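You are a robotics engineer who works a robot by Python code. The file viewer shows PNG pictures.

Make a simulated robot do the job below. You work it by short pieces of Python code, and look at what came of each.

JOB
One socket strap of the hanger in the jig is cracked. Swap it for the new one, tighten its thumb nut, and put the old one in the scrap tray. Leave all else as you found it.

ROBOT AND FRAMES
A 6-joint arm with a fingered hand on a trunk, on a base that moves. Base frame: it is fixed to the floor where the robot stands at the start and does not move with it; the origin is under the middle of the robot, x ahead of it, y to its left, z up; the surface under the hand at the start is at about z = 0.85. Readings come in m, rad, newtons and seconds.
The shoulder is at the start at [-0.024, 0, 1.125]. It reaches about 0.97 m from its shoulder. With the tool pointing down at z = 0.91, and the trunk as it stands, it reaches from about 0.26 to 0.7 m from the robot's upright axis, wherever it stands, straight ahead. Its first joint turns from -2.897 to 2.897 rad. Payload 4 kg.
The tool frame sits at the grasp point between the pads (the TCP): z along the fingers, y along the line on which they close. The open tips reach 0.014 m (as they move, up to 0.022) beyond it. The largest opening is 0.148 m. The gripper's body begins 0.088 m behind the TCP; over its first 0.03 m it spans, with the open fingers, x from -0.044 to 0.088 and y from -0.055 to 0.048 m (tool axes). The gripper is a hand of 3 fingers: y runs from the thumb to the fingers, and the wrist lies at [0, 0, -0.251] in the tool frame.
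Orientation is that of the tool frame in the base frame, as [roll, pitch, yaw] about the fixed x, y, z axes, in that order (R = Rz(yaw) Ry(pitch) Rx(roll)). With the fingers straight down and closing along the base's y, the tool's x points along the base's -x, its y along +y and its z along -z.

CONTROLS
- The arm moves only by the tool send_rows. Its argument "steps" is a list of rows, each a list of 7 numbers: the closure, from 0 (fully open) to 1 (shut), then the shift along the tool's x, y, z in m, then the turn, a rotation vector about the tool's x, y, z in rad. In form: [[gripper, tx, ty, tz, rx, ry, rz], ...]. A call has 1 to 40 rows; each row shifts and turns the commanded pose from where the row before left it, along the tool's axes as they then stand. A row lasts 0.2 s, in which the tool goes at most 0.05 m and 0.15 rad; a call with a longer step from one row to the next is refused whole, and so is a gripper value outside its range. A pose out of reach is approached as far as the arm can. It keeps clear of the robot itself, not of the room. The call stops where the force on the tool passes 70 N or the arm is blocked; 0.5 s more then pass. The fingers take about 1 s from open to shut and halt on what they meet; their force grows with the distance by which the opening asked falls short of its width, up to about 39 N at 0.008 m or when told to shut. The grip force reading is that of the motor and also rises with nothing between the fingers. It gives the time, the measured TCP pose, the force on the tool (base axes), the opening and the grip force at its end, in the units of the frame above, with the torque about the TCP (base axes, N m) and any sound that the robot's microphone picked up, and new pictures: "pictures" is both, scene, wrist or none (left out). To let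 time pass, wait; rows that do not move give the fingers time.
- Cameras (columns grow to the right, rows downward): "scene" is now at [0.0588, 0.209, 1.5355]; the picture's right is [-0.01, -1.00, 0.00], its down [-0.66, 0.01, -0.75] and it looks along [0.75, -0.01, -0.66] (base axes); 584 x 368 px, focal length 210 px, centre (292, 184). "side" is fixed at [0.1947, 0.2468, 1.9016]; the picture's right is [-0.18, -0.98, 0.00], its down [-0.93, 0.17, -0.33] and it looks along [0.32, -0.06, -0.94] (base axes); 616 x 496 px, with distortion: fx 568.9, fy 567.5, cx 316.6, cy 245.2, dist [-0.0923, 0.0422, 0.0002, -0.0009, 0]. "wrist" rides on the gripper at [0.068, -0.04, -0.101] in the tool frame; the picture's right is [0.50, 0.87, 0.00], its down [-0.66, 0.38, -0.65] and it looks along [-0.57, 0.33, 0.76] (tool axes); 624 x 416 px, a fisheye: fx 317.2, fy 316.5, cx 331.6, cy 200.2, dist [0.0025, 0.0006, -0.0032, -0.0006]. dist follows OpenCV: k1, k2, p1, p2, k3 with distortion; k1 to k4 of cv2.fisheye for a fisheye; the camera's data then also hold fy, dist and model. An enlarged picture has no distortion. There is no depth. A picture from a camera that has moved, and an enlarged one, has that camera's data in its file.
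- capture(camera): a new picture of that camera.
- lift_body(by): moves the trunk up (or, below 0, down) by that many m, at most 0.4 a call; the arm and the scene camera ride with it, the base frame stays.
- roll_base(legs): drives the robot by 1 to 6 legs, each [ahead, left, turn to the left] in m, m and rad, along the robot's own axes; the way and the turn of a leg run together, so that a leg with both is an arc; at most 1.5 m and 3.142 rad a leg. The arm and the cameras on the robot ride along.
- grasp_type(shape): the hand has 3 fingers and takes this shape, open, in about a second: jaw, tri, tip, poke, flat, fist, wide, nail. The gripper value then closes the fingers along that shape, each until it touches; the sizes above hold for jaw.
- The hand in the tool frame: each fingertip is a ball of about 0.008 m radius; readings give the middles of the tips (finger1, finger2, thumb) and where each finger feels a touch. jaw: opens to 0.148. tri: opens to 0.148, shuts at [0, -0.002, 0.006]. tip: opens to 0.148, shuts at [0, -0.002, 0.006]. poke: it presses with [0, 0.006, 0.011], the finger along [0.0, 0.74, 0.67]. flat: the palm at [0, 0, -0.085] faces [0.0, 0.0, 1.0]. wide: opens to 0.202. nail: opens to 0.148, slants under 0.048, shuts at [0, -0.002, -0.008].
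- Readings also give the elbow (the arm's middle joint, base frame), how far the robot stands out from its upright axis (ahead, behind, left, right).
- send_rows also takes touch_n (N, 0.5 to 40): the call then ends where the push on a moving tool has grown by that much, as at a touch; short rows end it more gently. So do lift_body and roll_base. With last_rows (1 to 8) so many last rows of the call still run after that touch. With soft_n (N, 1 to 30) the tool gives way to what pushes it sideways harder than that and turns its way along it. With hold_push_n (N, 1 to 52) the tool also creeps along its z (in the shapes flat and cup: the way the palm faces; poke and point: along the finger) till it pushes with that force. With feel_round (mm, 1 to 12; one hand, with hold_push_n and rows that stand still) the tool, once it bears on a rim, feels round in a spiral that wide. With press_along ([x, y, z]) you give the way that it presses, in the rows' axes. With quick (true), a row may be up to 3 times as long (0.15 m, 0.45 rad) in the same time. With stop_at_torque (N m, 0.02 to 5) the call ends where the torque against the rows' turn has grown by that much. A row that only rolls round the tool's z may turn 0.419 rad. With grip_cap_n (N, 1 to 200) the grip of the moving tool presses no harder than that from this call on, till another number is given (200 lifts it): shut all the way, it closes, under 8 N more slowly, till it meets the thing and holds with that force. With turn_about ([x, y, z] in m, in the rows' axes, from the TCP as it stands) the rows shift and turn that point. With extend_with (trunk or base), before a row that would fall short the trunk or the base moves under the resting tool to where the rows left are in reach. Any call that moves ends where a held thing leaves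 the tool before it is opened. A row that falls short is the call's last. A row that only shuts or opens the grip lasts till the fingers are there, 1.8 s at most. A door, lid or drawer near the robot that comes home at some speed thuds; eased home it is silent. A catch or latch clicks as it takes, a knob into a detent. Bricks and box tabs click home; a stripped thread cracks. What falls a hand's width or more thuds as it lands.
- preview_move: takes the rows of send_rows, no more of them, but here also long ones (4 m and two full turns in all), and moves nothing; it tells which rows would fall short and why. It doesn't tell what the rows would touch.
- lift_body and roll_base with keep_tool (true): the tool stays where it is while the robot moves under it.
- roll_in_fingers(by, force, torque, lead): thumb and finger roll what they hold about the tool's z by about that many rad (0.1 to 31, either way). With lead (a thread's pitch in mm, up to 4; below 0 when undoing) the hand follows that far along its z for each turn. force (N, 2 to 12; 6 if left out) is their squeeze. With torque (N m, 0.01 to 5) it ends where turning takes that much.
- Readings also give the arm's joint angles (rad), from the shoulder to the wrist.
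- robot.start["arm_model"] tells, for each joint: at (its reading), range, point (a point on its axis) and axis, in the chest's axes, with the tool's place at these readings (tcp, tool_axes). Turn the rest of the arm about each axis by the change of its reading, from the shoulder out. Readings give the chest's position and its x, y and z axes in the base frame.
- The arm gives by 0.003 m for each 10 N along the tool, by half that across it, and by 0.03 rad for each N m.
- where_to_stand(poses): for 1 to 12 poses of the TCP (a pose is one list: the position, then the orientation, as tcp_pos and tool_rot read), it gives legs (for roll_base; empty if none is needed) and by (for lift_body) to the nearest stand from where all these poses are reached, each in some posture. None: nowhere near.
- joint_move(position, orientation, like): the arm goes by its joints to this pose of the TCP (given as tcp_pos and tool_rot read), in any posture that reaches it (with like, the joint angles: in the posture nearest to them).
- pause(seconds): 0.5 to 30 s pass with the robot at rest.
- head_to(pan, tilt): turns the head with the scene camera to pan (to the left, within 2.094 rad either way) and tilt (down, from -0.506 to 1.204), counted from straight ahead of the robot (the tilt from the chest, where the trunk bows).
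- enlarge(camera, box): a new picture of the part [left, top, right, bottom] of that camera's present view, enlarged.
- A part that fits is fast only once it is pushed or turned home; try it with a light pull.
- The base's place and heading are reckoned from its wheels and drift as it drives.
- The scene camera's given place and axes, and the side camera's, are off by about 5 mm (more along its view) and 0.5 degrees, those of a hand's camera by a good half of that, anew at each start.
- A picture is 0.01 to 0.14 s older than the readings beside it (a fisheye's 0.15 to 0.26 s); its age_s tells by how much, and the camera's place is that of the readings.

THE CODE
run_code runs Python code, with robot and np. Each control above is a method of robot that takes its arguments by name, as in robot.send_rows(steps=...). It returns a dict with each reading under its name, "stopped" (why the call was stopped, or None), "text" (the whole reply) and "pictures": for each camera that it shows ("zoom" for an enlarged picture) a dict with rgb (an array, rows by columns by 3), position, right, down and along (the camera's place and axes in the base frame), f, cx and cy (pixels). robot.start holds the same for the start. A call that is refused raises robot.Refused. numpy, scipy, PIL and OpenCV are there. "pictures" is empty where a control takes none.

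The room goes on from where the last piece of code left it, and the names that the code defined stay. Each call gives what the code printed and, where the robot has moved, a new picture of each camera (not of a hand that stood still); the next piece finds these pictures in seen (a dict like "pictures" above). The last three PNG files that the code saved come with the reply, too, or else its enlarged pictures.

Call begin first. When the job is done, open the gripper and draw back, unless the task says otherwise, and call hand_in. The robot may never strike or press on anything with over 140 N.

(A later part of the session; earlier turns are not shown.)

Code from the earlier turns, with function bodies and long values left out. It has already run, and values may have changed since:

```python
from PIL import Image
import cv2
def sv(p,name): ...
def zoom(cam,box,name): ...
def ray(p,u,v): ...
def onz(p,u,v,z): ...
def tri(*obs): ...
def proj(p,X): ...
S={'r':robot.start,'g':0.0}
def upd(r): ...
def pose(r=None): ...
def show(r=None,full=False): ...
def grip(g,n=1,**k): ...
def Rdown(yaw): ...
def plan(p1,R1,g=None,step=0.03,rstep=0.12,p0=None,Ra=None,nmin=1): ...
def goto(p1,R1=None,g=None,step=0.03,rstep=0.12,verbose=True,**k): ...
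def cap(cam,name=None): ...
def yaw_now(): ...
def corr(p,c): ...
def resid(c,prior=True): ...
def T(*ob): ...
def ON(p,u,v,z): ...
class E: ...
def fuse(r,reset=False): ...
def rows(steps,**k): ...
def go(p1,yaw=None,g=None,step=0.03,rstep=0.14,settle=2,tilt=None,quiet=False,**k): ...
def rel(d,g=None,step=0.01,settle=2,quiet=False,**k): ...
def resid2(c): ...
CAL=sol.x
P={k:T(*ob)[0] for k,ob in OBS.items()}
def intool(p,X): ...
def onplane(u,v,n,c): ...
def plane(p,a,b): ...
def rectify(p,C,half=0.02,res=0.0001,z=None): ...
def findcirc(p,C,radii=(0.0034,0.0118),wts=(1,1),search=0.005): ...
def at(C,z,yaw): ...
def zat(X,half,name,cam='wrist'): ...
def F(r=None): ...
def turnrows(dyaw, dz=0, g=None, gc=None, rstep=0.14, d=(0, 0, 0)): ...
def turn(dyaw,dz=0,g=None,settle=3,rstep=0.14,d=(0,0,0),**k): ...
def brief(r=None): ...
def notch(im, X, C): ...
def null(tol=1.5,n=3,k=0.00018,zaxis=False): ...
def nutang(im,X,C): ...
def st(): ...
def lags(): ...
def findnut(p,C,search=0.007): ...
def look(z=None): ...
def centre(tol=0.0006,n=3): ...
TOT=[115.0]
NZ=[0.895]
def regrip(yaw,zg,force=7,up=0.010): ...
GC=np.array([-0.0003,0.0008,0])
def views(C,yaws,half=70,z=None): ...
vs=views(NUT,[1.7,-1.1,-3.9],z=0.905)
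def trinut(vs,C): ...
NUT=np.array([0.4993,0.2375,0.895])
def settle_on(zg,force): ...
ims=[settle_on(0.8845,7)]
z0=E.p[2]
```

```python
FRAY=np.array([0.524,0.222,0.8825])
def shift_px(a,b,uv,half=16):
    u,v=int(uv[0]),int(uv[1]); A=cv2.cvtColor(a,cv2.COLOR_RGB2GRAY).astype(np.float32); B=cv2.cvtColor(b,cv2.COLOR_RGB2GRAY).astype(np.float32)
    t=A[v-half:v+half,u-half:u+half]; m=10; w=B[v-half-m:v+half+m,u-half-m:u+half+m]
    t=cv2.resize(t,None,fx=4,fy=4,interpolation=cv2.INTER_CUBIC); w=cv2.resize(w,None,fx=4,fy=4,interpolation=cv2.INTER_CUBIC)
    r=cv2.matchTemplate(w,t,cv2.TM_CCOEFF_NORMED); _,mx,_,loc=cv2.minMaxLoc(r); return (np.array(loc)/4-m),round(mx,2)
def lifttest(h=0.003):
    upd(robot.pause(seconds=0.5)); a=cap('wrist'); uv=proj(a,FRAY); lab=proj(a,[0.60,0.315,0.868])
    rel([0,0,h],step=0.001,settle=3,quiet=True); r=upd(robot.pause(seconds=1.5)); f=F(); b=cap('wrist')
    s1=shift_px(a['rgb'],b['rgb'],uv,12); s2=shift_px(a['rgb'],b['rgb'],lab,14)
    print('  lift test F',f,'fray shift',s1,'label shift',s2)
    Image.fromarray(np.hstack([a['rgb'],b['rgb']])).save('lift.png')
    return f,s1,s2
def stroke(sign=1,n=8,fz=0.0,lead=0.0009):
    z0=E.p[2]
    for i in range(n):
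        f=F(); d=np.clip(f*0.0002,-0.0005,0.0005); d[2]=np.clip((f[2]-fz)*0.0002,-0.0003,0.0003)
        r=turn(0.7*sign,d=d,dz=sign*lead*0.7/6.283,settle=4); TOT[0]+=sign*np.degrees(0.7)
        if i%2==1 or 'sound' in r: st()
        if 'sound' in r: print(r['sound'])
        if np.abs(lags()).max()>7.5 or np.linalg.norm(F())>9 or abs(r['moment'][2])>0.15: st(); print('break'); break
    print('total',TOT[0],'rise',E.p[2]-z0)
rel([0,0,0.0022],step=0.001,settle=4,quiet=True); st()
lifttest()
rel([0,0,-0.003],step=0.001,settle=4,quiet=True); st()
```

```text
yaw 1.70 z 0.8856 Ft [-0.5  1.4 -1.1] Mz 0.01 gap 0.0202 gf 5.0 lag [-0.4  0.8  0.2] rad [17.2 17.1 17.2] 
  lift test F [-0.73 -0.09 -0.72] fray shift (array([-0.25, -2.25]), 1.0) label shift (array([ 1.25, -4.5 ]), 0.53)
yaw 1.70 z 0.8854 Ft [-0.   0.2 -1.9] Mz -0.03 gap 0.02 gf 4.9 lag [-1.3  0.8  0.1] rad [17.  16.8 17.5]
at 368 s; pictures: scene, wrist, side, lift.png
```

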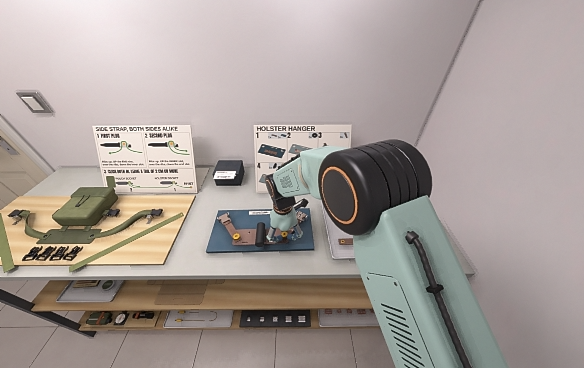

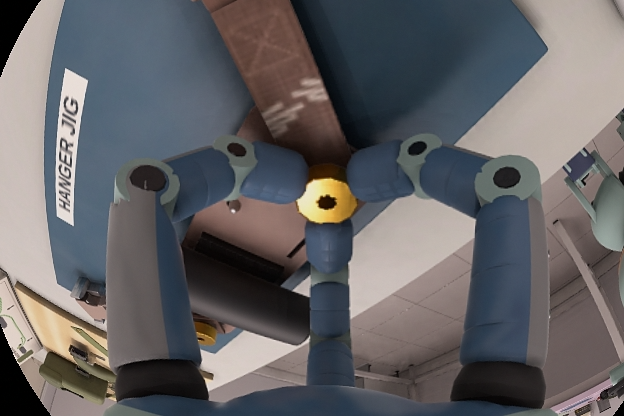

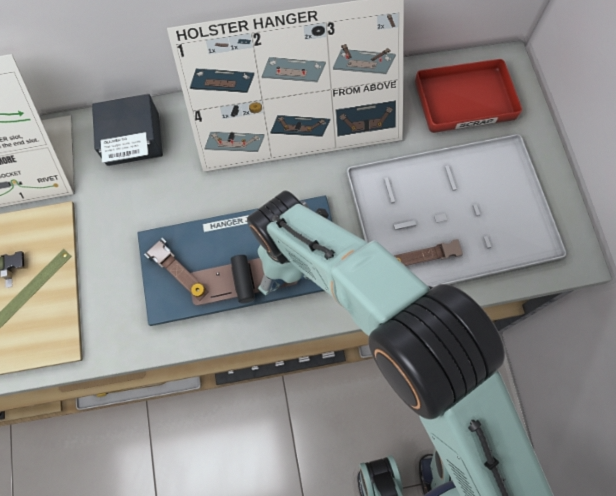

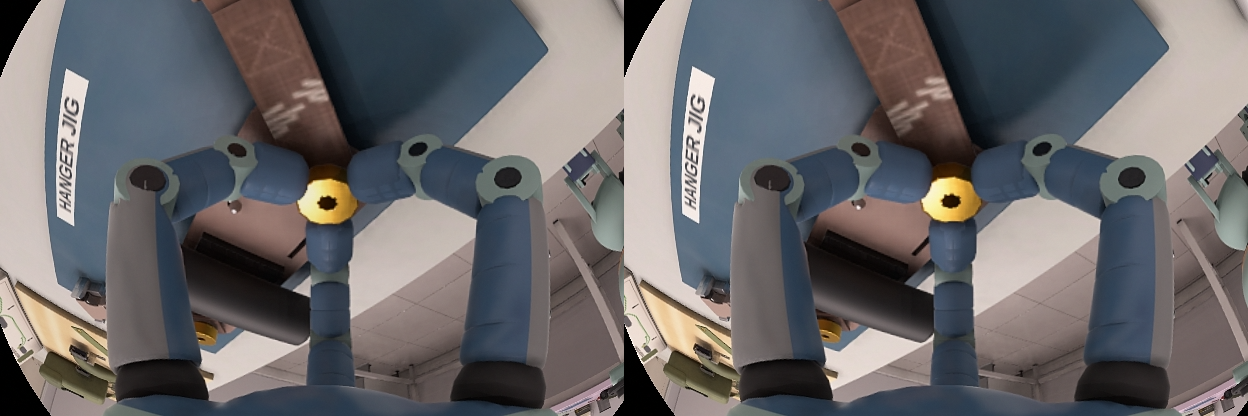

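```python
def lifttest(h=0.003):
    upd(robot.pause(seconds=0.5)); a=cap('wrist'); 
    rel([0,0,h],step=0.001,settle=3,quiet=True); r=upd(robot.pause(seconds=1.5)); f=F(); b=cap('wrist')
    s1=shift_px(a['rgb'],b['rgb'],(294,251),9); s2=shift_px(a['rgb'],b['rgb'],(234,209),6); s3=shift_px(a['rgb'],b['rgb'],(327,201),10)
    print('  lift test F',f,'slot shift',s1,'pin shift',s2,'nut shift',s3)
    Image.fromarray(np.hstack([cv2.resize(x['rgb'][140:290,210:380],None,fx=4,fy=4,interpolation=cv2.INTER_CUBIC) for x in (a,b)])).save('lift.png')
    return f,s1,s2
def cycle():
    NZ[0]=0.8955+TOT[0]/360*0.0009
    regrip(-3.9,0.8838+TOT[0]/360*0.0006)
    stroke(1,fz=0.0)
    return lifttest()
cycle()
```

```text
nut [0.4978 0.2387 0.8974] tool [-0.0023  0.0011 -0.0104] ang 30.0 notch 28 R 120.0
   nut [0.4981 0.2382 0.8974] tool [ 0.0001  0.0008 -0.0124] ang 30.0 notch 28 R 120.0
yaw -3.90 z 0.8848 Ft [-0.1  1.5  0.2] Mz -0.01 gap 0.0196 gf 7.5 lag [ 0.4 -0.7 -0.1] rad [18.  17.8 16.4] 
    [[0.0114, 0.0048, -0.0084], [-0.0099, 0.005, -0.0082], [0.0006, -0.0103, -0.0091]]
yaw -2.50 z 0.8849 Ft [-1.3  2.  -0. ] Mz 0.0 gap 0.0195 gf 7.3 lag [-0.5  0.6 -0.5] rad [16.7 17.1 18.1] 
yaw -1.10 z 0.8851 Ft [0.5 3.1 0. ] Mz -0.03 gap 0.0196 gf 7.4 lag [-0.6 -0.9  0.4] rad [17.3 16.3 17.3] 
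yaw 0.30 z 0.8853 Ft [0.  1.2 0. ] Mz -0.01 gap 0.0201 gf 6.9 lag [-0.8  0.4 -0.2] rad [16.6 17.  18.4] 
yaw 1.70 z 0.8852 Ft [ 1.2  3.1 -0.5] Mz -0.04 gap 0.0197 gf 7.3 lag [-1.2  1.3 -0.2] rad [17.1 17.1 18.4] 
total 1070.856365273261 rise 0.00039893811307500915
  lift test F [-1.24  0.07 -1.74] slot shift (array([ 0.25, -1.25]), 0.99) pin shift (array([ 0.5 , -2.25]), 0.92) nut shift (array([-0.5 , -0.25]), 0.99)
at 404 s; pictures: scene, wrist, side, lift.png
```

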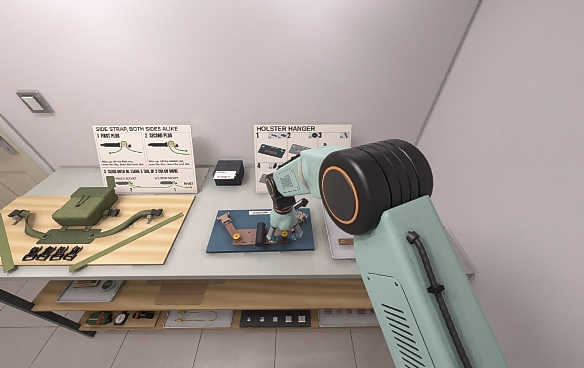

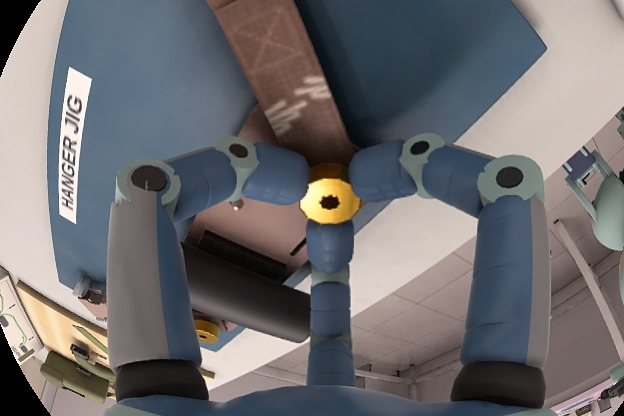

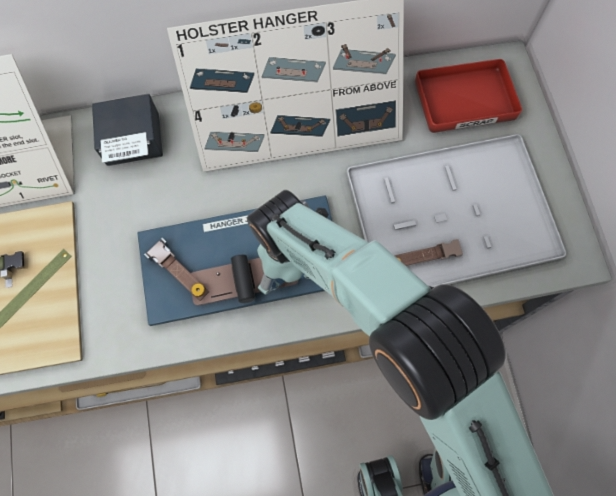

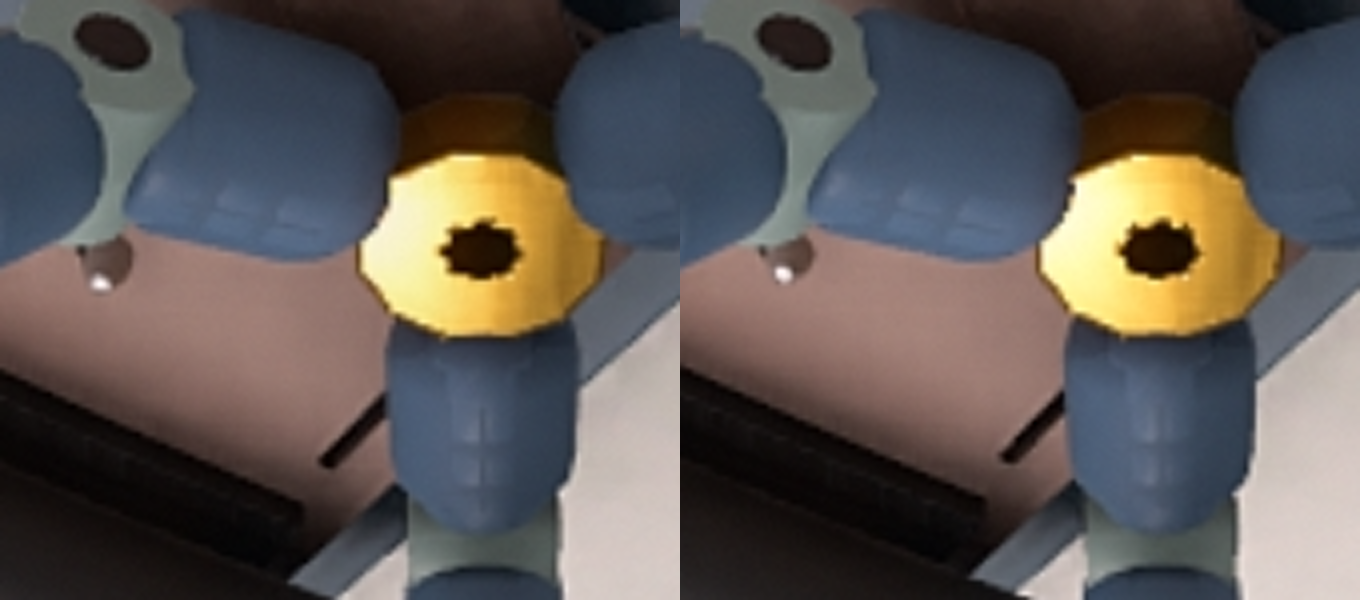

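```python
for k in range(2):
    rel([0,0,-0.003],step=0.001,settle=4,quiet=True); st()
    f,s1,s2=cycle()
    if f[2]>-0.9 or s1[0][1]<s2[0][1]+0.3: print('maybe free'); break
```

```text
yaw 1.70 z 0.8851 Ft [-0.3  3.4 -0.3] Mz -0.02 gap 0.0196 gf 7.1 lag [0.5 1.  0.3] rad [17.6 17.  16.6] 
   nut [0.4989 0.2373 0.8982] tool [-0.0006  0.0009 -0.0104] ang 78.0 notch 32 R 120.0
   nut [0.4981 0.2366 0.8982] tool [-0.0003  0.002  -0.0126] ang 79.0 notch 32 R 121.0
   nut [0.4986 0.2369 0.8982] tool [-0.0001  0.0002 -0.0126] ang 78.0 notch 32 R 121.0
yaw -3.90 z 0.8856 Ft [0.1 0.5 0.1] Mz 0.0 gap 0.02 gf 4.1 lag [-0.5  0.5 -0.4] rad [16.8 16.9 17.7] 
    [[0.0095, 0.0044, -0.0078], [-0.01, 0.0059, -0.0089], [0.0008, -0.0117, -0.0084]]
yaw -2.50 z 0.8855 Ft [ 0.3  0.  -0.2] Mz -0.03 gap 0.0201 gf 4.7 lag [-0.5  0.8  0.4] rad [16.8 16.8 17.8] 
yaw -1.09 z 0.8856 Ft [ 2.2  2.3 -0.3] Mz -0.02 gap 0.0197 gf 6.8 lag [-0.5  0.8  0.4] rad [16.8 16.8 17.9] 
yaw 0.31 z 0.8857 Ft [-0.4  3.2 -0.1] Mz -0.05 gap 0.0201 gf 7.1 lag [-0.5  0.8  0.4] rad [16.8 16.8 17.9] 
yaw 1.70 z 0.8858 Ft [ 1.6  2.7 -0.1] Mz 0.0 gap 0.02 gf 7.2 lag [-0.5  0.8  0.4] rad [16.8 16.8 17.9] 
total 1391.712730546522 rise 0.00021323255932903518
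  lift test F [-3.32 -1.42 -2.  ] slot shift (array([ 0.25, -0.5 ]), 0.99) pin shift (array([ 1.5, -3.5]), 0.8) nut shift (array([-0.5 , -0.25]), 0.99)
yaw 1.70 z 0.8859 Ft [ 0.3  3.9 -0.3] Mz 0.0 gap 0.0203 gf 7.2 lag [-1.2  0.8  0.4] rad [16.9 16.8 17.9] 
   nut [0.4989 0.2382 0.899 ] tool [-0.0004  0.0006 -0.0111] ang 38.0 notch 36 R 121.0
   nut [0.4983 0.2385 0.899 ] tool [-0.0009  0.0008 -0.013 ] ang 37.0 notch 36 R 121.0
yaw -3.90 z 0.8858 Ft [-0.3  1.1  0.1] Mz -0.01 gap 0.0212 gf 5.0 lag [1.3 0.8 0. ] rad [17.2 17.6 17.7] 
    [[0.0103, 0.0058, -0.0087], [-0.0091, 0.0069, -0.0086], [0.0017, -0.0121, -0.0093]]
yaw -2.50 z 0.8859 Ft [-1.3  1.5  0.1] Mz -0.01 gap 0.0205 gf 4.8 lag [-0.8  0.8  0. ] rad [17.1 17.6 17.7] 
yaw -1.10 z 0.8860 Ft [0.3 1.3 0.1] Mz -0.03 gap 0.0209 gf 5.0 lag [ 0.5  0.8 -0.1] rad [18.4 17.6 18.1] 
yaw 0.30 z 0.8860 Ft [-1.1  1.7  0.3] Mz -0.01 gap 0.021 gf 6.2 lag [-0.5  0.8 -0.5] rad [17.  17.6 17.8] 
yaw 1.71 z 0.8862 Ft [-0.3  2.   0.3] Mz 0.02 gap 0.0207 gf 4.1 lag [-0.5  0.8 -0.5] rad [17.  17.6 17.8] 
total 1712.569095819783 rise 0.0004538351386917938
  lift test F [-1.95  0.   -2.21] slot shift (array([ 1., -1.]), 0.99) pin shift (array([ 1.75, -2.5 ]), 0.95) nut shift (array([ 0.75, -0.25]), 0.99)
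at 480 s; pictures: scene, wrist, side, lift.png
```

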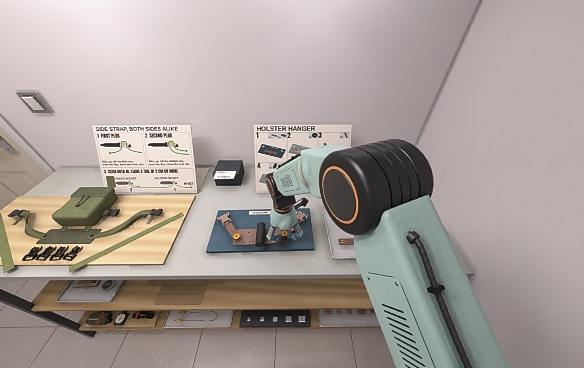

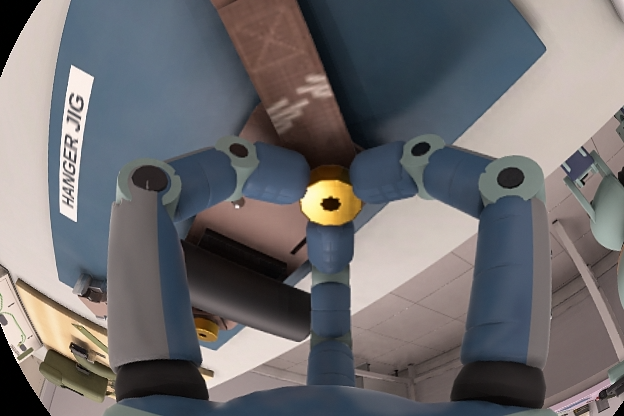

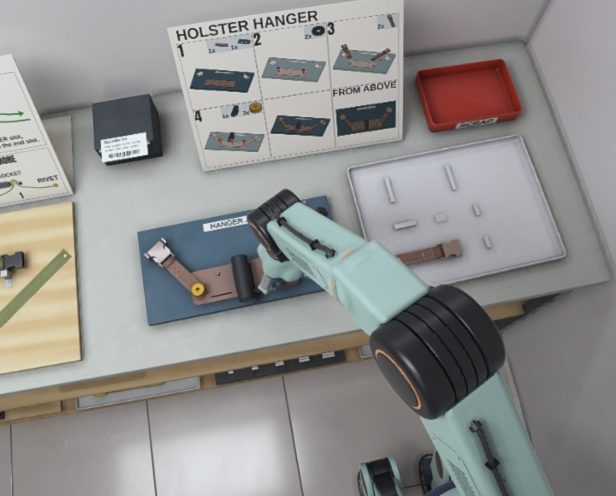

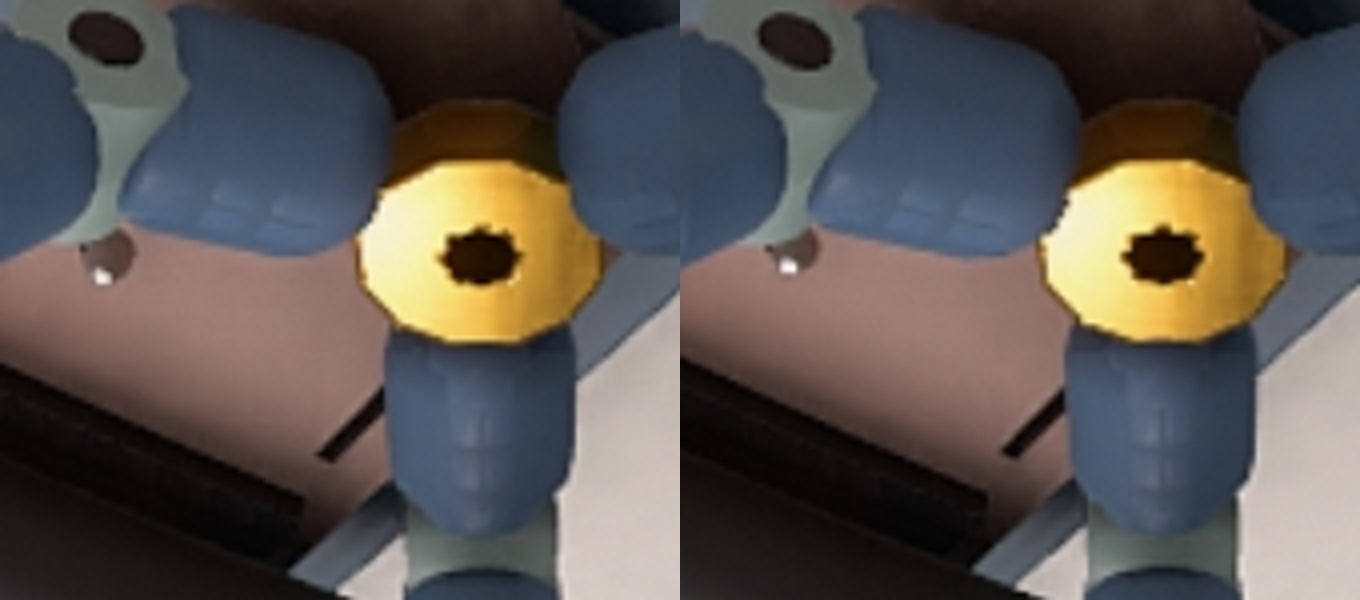

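```python
def nullxy(tol=0.6,n=5,k=0.0004):
    for i in range(n):
        f=F().copy(); f[2]=0
        if np.linalg.norm(f)<tol: break
        d=f*k; d=d*min(1,0.001/np.linalg.norm(d)); rel(d,settle=6,quiet=True)
rel([0,0,-0.003],step=0.001,settle=6,quiet=True); st()
nullxy(); st()
f,s1,s2=lifttest()
nullxy(); st()
```

```text
yaw 1.71 z 0.8861 Ft [-0.1  1.8 -0. ] Mz -0.06 gap 0.0211 gf 4.9 lag [-0.8 -1.1 -0.5] rad [18.5 17.9 17.8] 
yaw 1.71 z 0.8861 Ft [ 0.2 -0.5  0.2] Mz 0.01 gap 0.0209 gf 5.3 lag [-0.9  0.9  0.9] rad [17.4 16.5 19.3] 
  lift test F [ 0.16  0.37 -1.09] slot shift (array([ 0.25, -1.5 ]), 0.99) pin shift (array([ 1.25, -3.5 ]), 0.94) nut shift (array([0., 0.]), 1.0)
yaw 1.71 z 0.8891 Ft [-0.3 -0.2  1.1] Mz 0.0 gap 0.0209 gf 5.2 lag [-0.9  0.9  0.9] rad [17.4 16.5 19.3]
at 490 s; pictures: scene, wrist, side, lift.png
```

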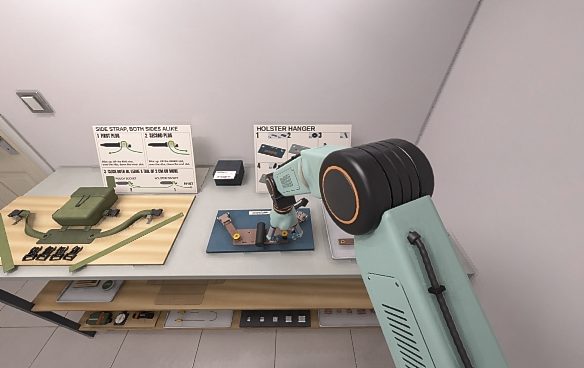

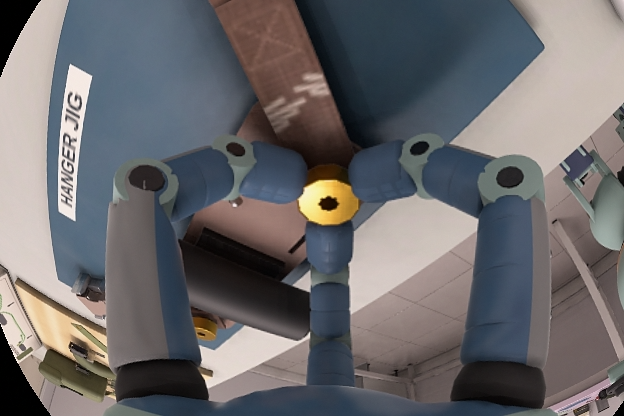

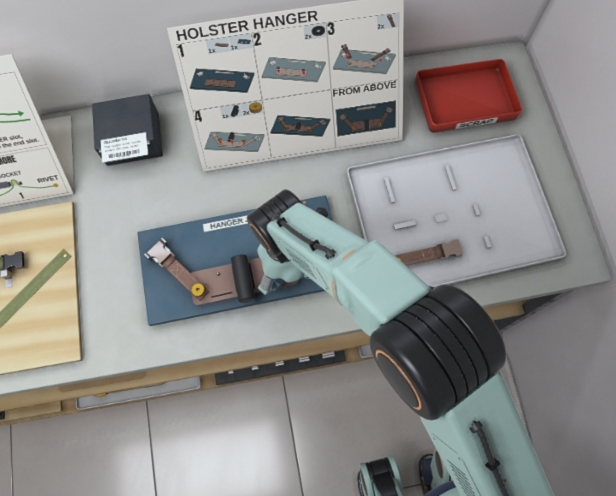

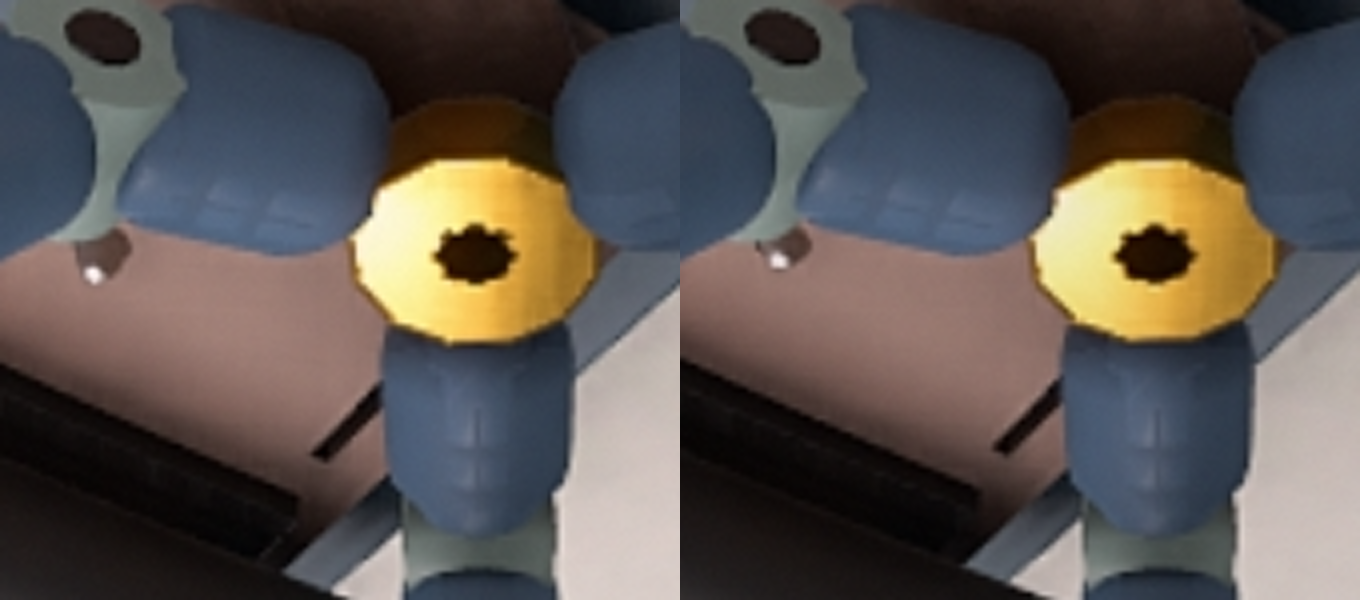

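```python
GC=np.array([-0.0003,-0.0002,0])
def cycle():
    NZ[0]=0.8955+TOT[0]/360*0.0008
    regrip(-3.9,NZ[0]-0.0135)
    stroke(1,fz=0.0); nullxy(); st()
    return lifttest()
for k in range(2):
    rel([0,0,-0.003],step=0.001,settle=4,quiet=True); st()
    f,s1,s2=cycle()
    if f[2]>-0.7 or s1[0][1]<s2[0][1]+0.5: print('maybe free'); break
```

```text
yaw 1.71 z 0.8861 Ft [ 0.2  0.1 -0.3] Mz -0.04 gap 0.0209 gf 4.7 lag [-0.9  0.9  0.9] rad [17.4 16.5 19.3] 
   nut [0.4977 0.2372 0.8993] tool [-0.0016  0.0014 -0.0113] ang 84.0 notch 37 R 121.0
   nut [0.4969 0.2371 0.8993] tool [-0.0008  0.0005 -0.0135] ang 84.0 notch 37 R 122.0
   nut [0.4971 0.237  0.8993] tool [-0.     -0.0002 -0.0135] ang 84.0 notch 37 R 122.0
yaw -3.90 z 0.8857 Ft [ 0.4  0.4 -0.1] Mz 0.06 gap 0.0195 gf 5.0 lag [0.9 0.3 0.1] rad [17.7 15.8 19.2] 
    [[0.0098, 0.006, -0.0085], [-0.0094, 0.0059, -0.0087], [0.0014, -0.0127, -0.008]]
yaw -2.50 z 0.8859 Ft [-0.9  0.7  0.3] Mz -0.02 gap 0.0197 gf 5.0 lag [-0.4  0.3  0.1] rad [17.  17.6 19.2] 
yaw -1.10 z 0.8863 Ft [ 0.   2.6 -0.5] Mz -0.04 gap 0.0195 gf 6.9 lag [-0.4 -0.7  0.4] rad [17.  15.2 18.1] 
yaw 0.30 z 0.8865 Ft [-1.5  2.4  0.1] Mz 0.0 gap 0.0193 gf 7.2 lag [-0.4 -0.3 -0.5] rad [17.  17.7 18.1] 
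yaw 1.70 z 0.8864 Ft [ 0.2  0.  -0.1] Mz 0.01 gap 0.0199 gf 4.5 lag [-0.4 -0.3  0.2] rad [17.  17.7 18.2] 
total 2033.4254610930439 rise 0.0006213196143115551
yaw 1.70 z 0.8864 Ft [ 0.2  0.  -0.1] Mz 0.01 gap 0.0199 gf 4.5 lag [-0.4 -0.3  0.2] rad [17.  17.7 18.2] 
  lift test F [ 0.11  0.02 -0.4 ] slot shift (array([ 0.25, -3.75]), 0.99) pin shift (array([ 1. , -3.5]), 0.96) nut shift (array([-0.5, -1. ]), 0.99)
maybe free
at 529 s; pictures: scene, wrist, side, lift.png
```

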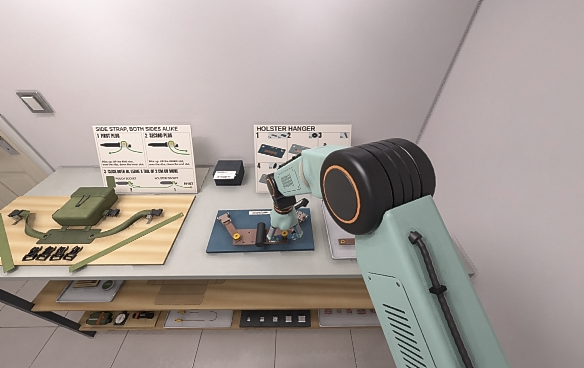

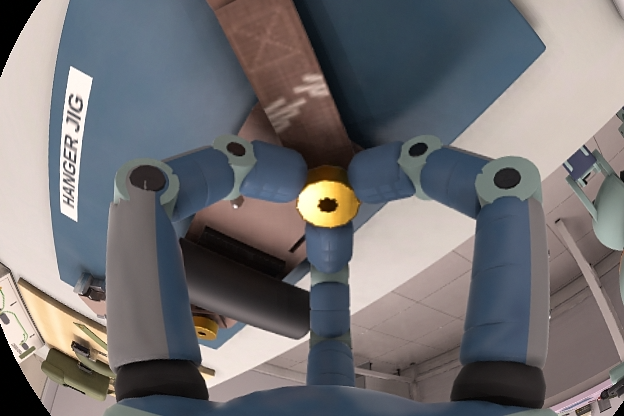

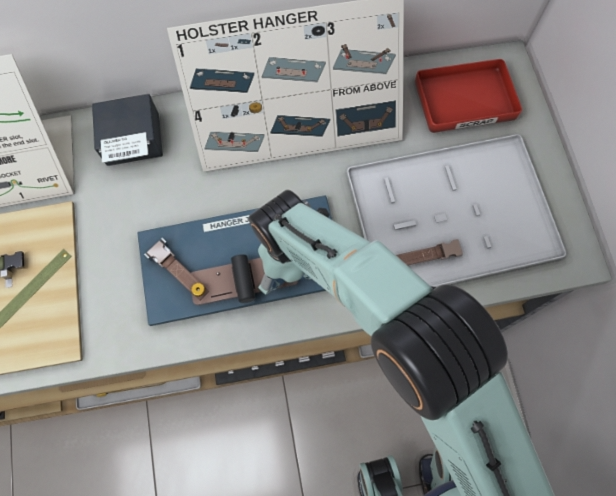

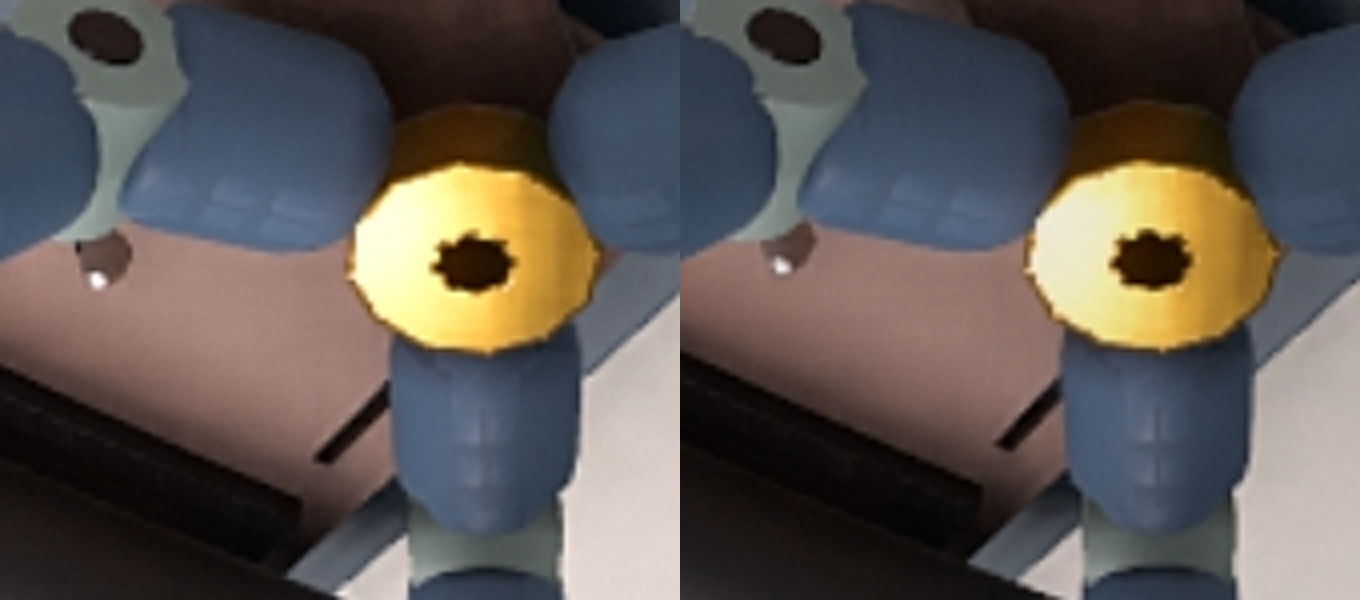

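```python
r=upd(robot.pause(seconds=1.0)); show(r); st(); print(E.p,S['yaw'],S['g'],TOT)
FREE=dict(p=E.p.copy(),R=E.R.copy(),yaw=S['yaw'],img=cap('wrist')['rgb'])
im=look(E.p[2]+0.0135); FREE['Xt']=S['Xt'].copy()
for i in range(3):
    rel([0,0,0.003],step=0.001,settle=5,quiet=True); st()
    if F()[2]<-0.9: print('still pulling'); break
else:
    rel([0,0,0.02],step=0.004,settle=5,quiet=True); st()
im2=look(E.p[2]+0.0135)
Image.fromarray(np.hstack([im,im2])).save('r1.png')
```

```text
t 529.9 stop None pos [0.498, 0.2373, 0.8889] rot [-3.138, 0.002, -1.444] F [0.1, 0.5, 0.4] M [0.02, 0.0, -0.01] gap 0.0196 gf 4.8
yaw 1.70 z 0.8892 Ft [0.1 0.  0.5] Mz -0.01 gap 0.0196 gf 4.8 lag [-0.4  0.8  0.2] rad [17.  17.3 19. ] 
[0.4982 0.2376 0.8892] 1.6999999999999997 1.0 [np.float64(2033.4254610930439)]
   nut [0.4986 0.2385 0.9027] tool [-0.0009 -0.0005 -0.0135] ang 42.0 notch 41 R 117.0
yaw 1.70 z 0.8920 Ft [-0.2  0.   0.6] Mz 0.0 gap 0.0196 gf 4.9 lag [-0.4  0.8  0.2] rad [17.  17.3 19. ] 
yaw 1.70 z 0.8948 Ft [0.1 0.1 0.3] Mz -0.03 gap 0.0196 gf 5.4 lag [-0.4  0.8  0.2] rad [17.  17.3 19. ] 
yaw 1.70 z 0.8978 Ft [ 0.1 -0.1  0.3] Mz 0.02 gap 0.0196 gf 4.9 lag [-0.4  0.8  0.2] rad [17.  17.3 19. ] 
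yaw 1.70 z 0.9178 Ft [ 0.1 -0.1  0.3] Mz 0.0 gap 0.0197 gf 5.0 lag [-0.4 -0.9  0.2] rad [17. 16. 19.] 
   nut [0.4984 0.2378 0.9313] tool [-0.0005 -0.0004 -0.0135] ang 46.0 notch 44 R 118.0
at 538 s; pictures: scene, wrist, side, r1.png
```

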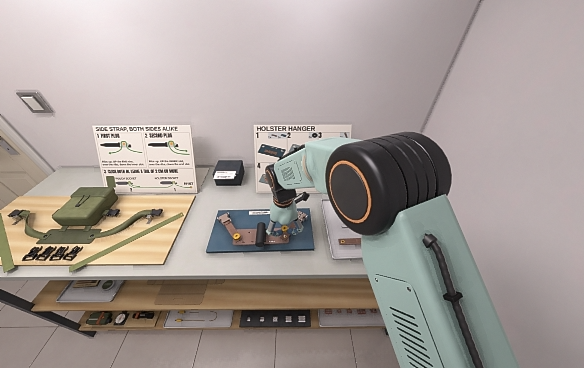

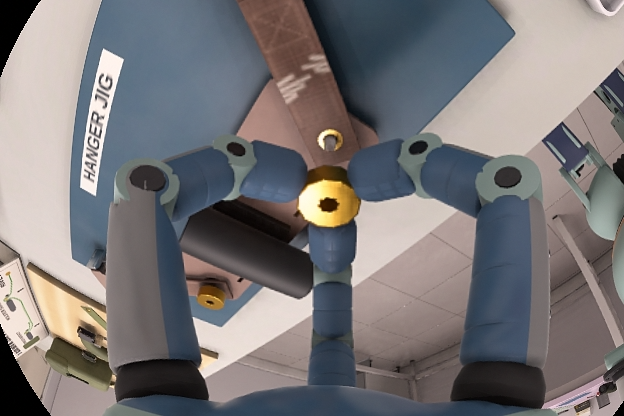

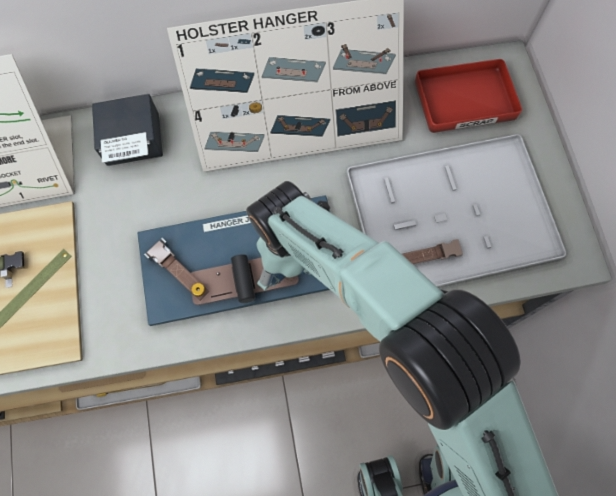

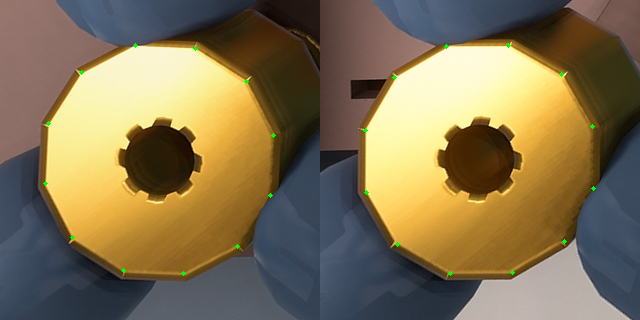

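```python
zat(np.array([0.498,0.2375,0.885]),40,'stud0.png')
sd=cap('side')
print('spot',onz(sd,420,192,0.857),'eye',onz(sd,397,261,0.864),P['eye'])
rel([0,0,0.03],quiet=True)
go([0.615,-0.03,0.95],0.0,step=0.02,rstep=0.08); st()
go([0.615,-0.03,0.90],0.0,step=0.01); st()
```

```text
spot [ 0.6258 -0.0455  0.857 ] eye [0.4897 0.0353 0.864 ] [0.4881 0.0282 0.8638]
t 544.1 stop None pos [0.617, -0.029, 0.949] rot [-3.136, -0.004, 3.139] F [0.2, -0.4, -0.4] M [0.0, -0.01, -0.01] gap 0.0201 gf 5.2
   est [ 0.6158 -0.0291  0.9491]
yaw -0.00 z 0.9491 Ft [-0.1 -0.2  0.4] Mz -0.01 gap 0.0201 gf 5.2 lag [-0.4 -0.6 -0.4] rad [17.  17.8 18.2] 
t 545.7 stop None pos [0.6139, -0.0322, 0.8988] rot [3.139, -0.005, 3.139] F [1.0, -0.8, -0.1] M [0.03, -0.02, -0.02] gap 0.0201 gf 5.4
   est [ 0.6145 -0.0307  0.8996]
yaw -0.00 z 0.8996 Ft [0.2 0.4 0.8] Mz -0.02 gap 0.0201 gf 5.4 lag [-0.4 -0.6 -0.4] rad [17.  17.8 18.2]
at 546 s; pictures: scene, wrist, side, stud0.png
```

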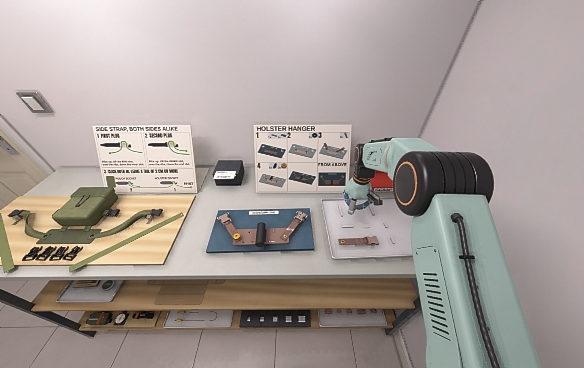

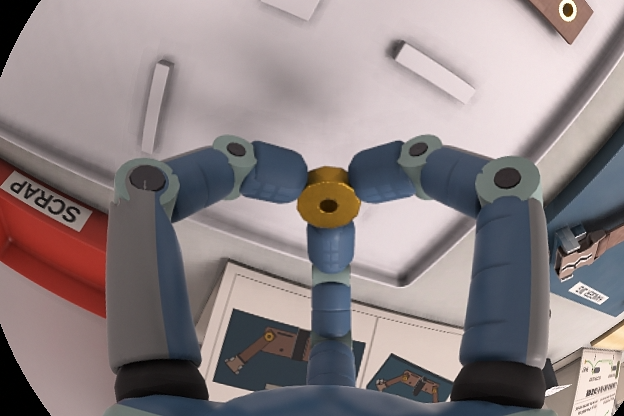

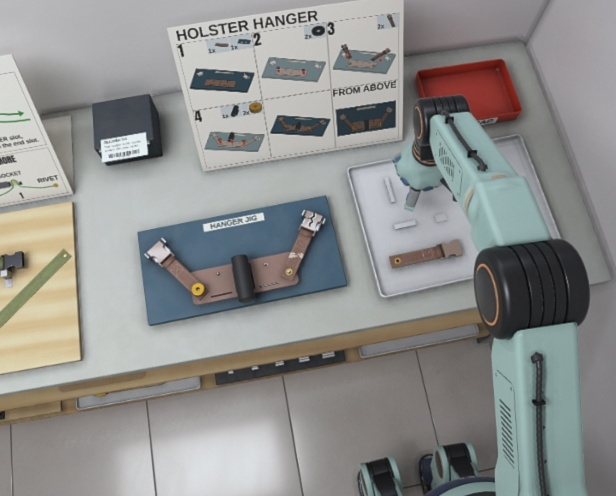

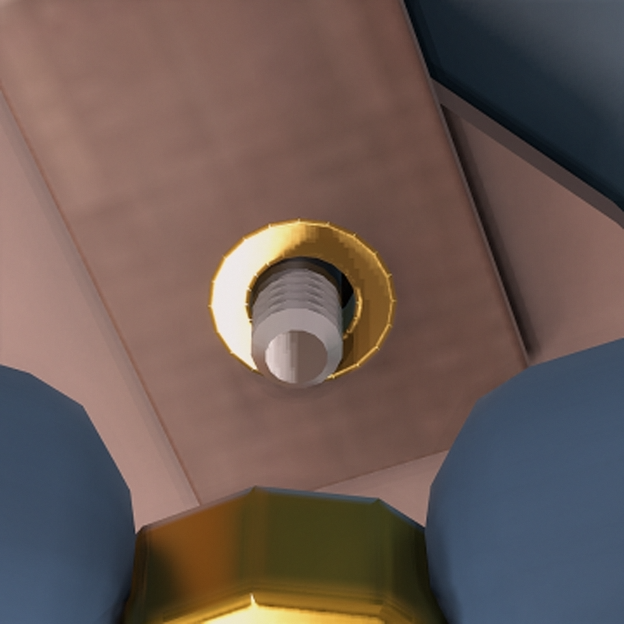

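```python
go([0.615,-0.035,0.868],0.0,step=0.008,quiet=True)
r=rel([0,0,-0.02],step=0.001,settle=0,touch_n=2.5); print(r.get('touch'),r['fingertips'])
if r['stopped']:
    TRAYZ=E.p[2]
    for g in [0.87,0.84,0.81,0.78,0.755]: grip(g,1)
    st(); rel([0,0,0.03],step=0.005); 
    NP=np.array([E.p[0],E.p[1],TRAYZ+0.0115])
    q=zat(NP,70,'np.png'); X,ang,a8,Rr,im=findnut(q,NP); print(X,Rr); NP=X
```

```text
t 551.2 stop stopped in row 18: the force on the tool changed by as much as was asked; the commanded pose now lies on the row's line, as far along as the tool got pos [0.615, -0.0347, 0.8543] rot [3.14, 0.004, 3.141] F [0.1, 0.5, 0.3] M [0.0, -0.02, 0.03] gap 0.0194 gf 5.6
   est [ 0.6141 -0.0348  0.8544]
[[0.0108, 0.0043, -0.0078], [-0.0087, 0.0061, -0.0092], [0.0013, -0.013, -0.0081]] [[0.0149, 0.0081, -0.0078], [-0.0141, 0.0078, -0.0087], [0.0001, -0.0197, -0.0074]]
yaw -0.00 z 0.8545 Ft [-0.4  0.1  0.1] Mz -0.01 gap 0.0353 gf 0.0 lag [ 0.5  0.  -0.8] rad [25.2 25.8 25.9] 
t 556.2 stop None pos [0.6149, -0.0355, 0.8831] rot [3.14, 0.004, 3.139] F [-0.5, -0.1, 0.6] M [0.0, 0.02, 0.0] gap 0.0354 gf 0.0
   est [ 0.6142 -0.0351  0.8841]
[ 0.6157 -0.0342  0.8659] 122.0
at 556 s; pictures: scene, wrist, side, np.png
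```

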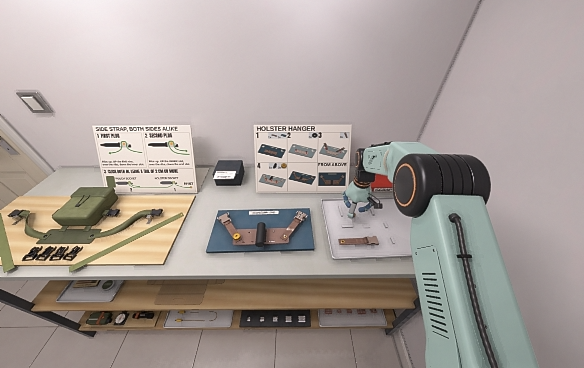

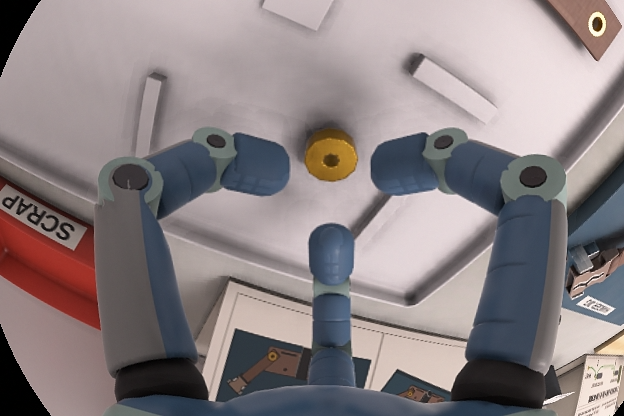

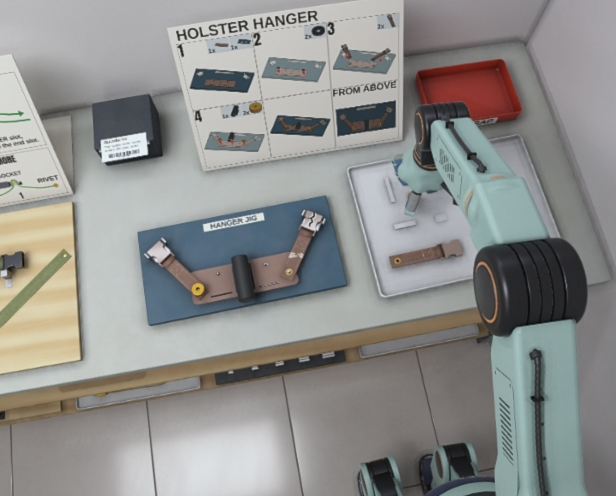

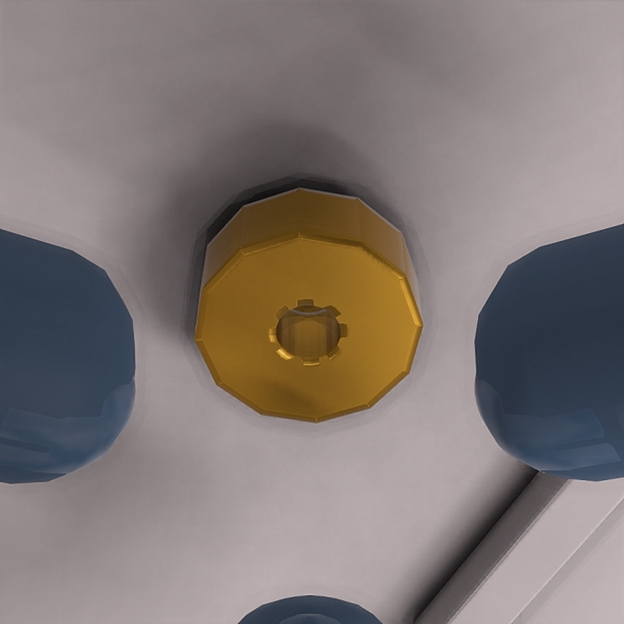

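```python
go([0.60,-0.03,0.96],0.0,quiet=True)
MID=np.array([0.548,0.205,0.882])
V=[]
for i,y in enumerate([1.5,-0.567,-2.7]):
    go([MID[0],MID[1],0.965],y,g=0.0,quiet=True); 
    V.append(zat(MID,135,'v%d.png'%i))
```

```text
at 567 s; pictures: scene, wrist, side, v0.png, v1.png, v2.png
```

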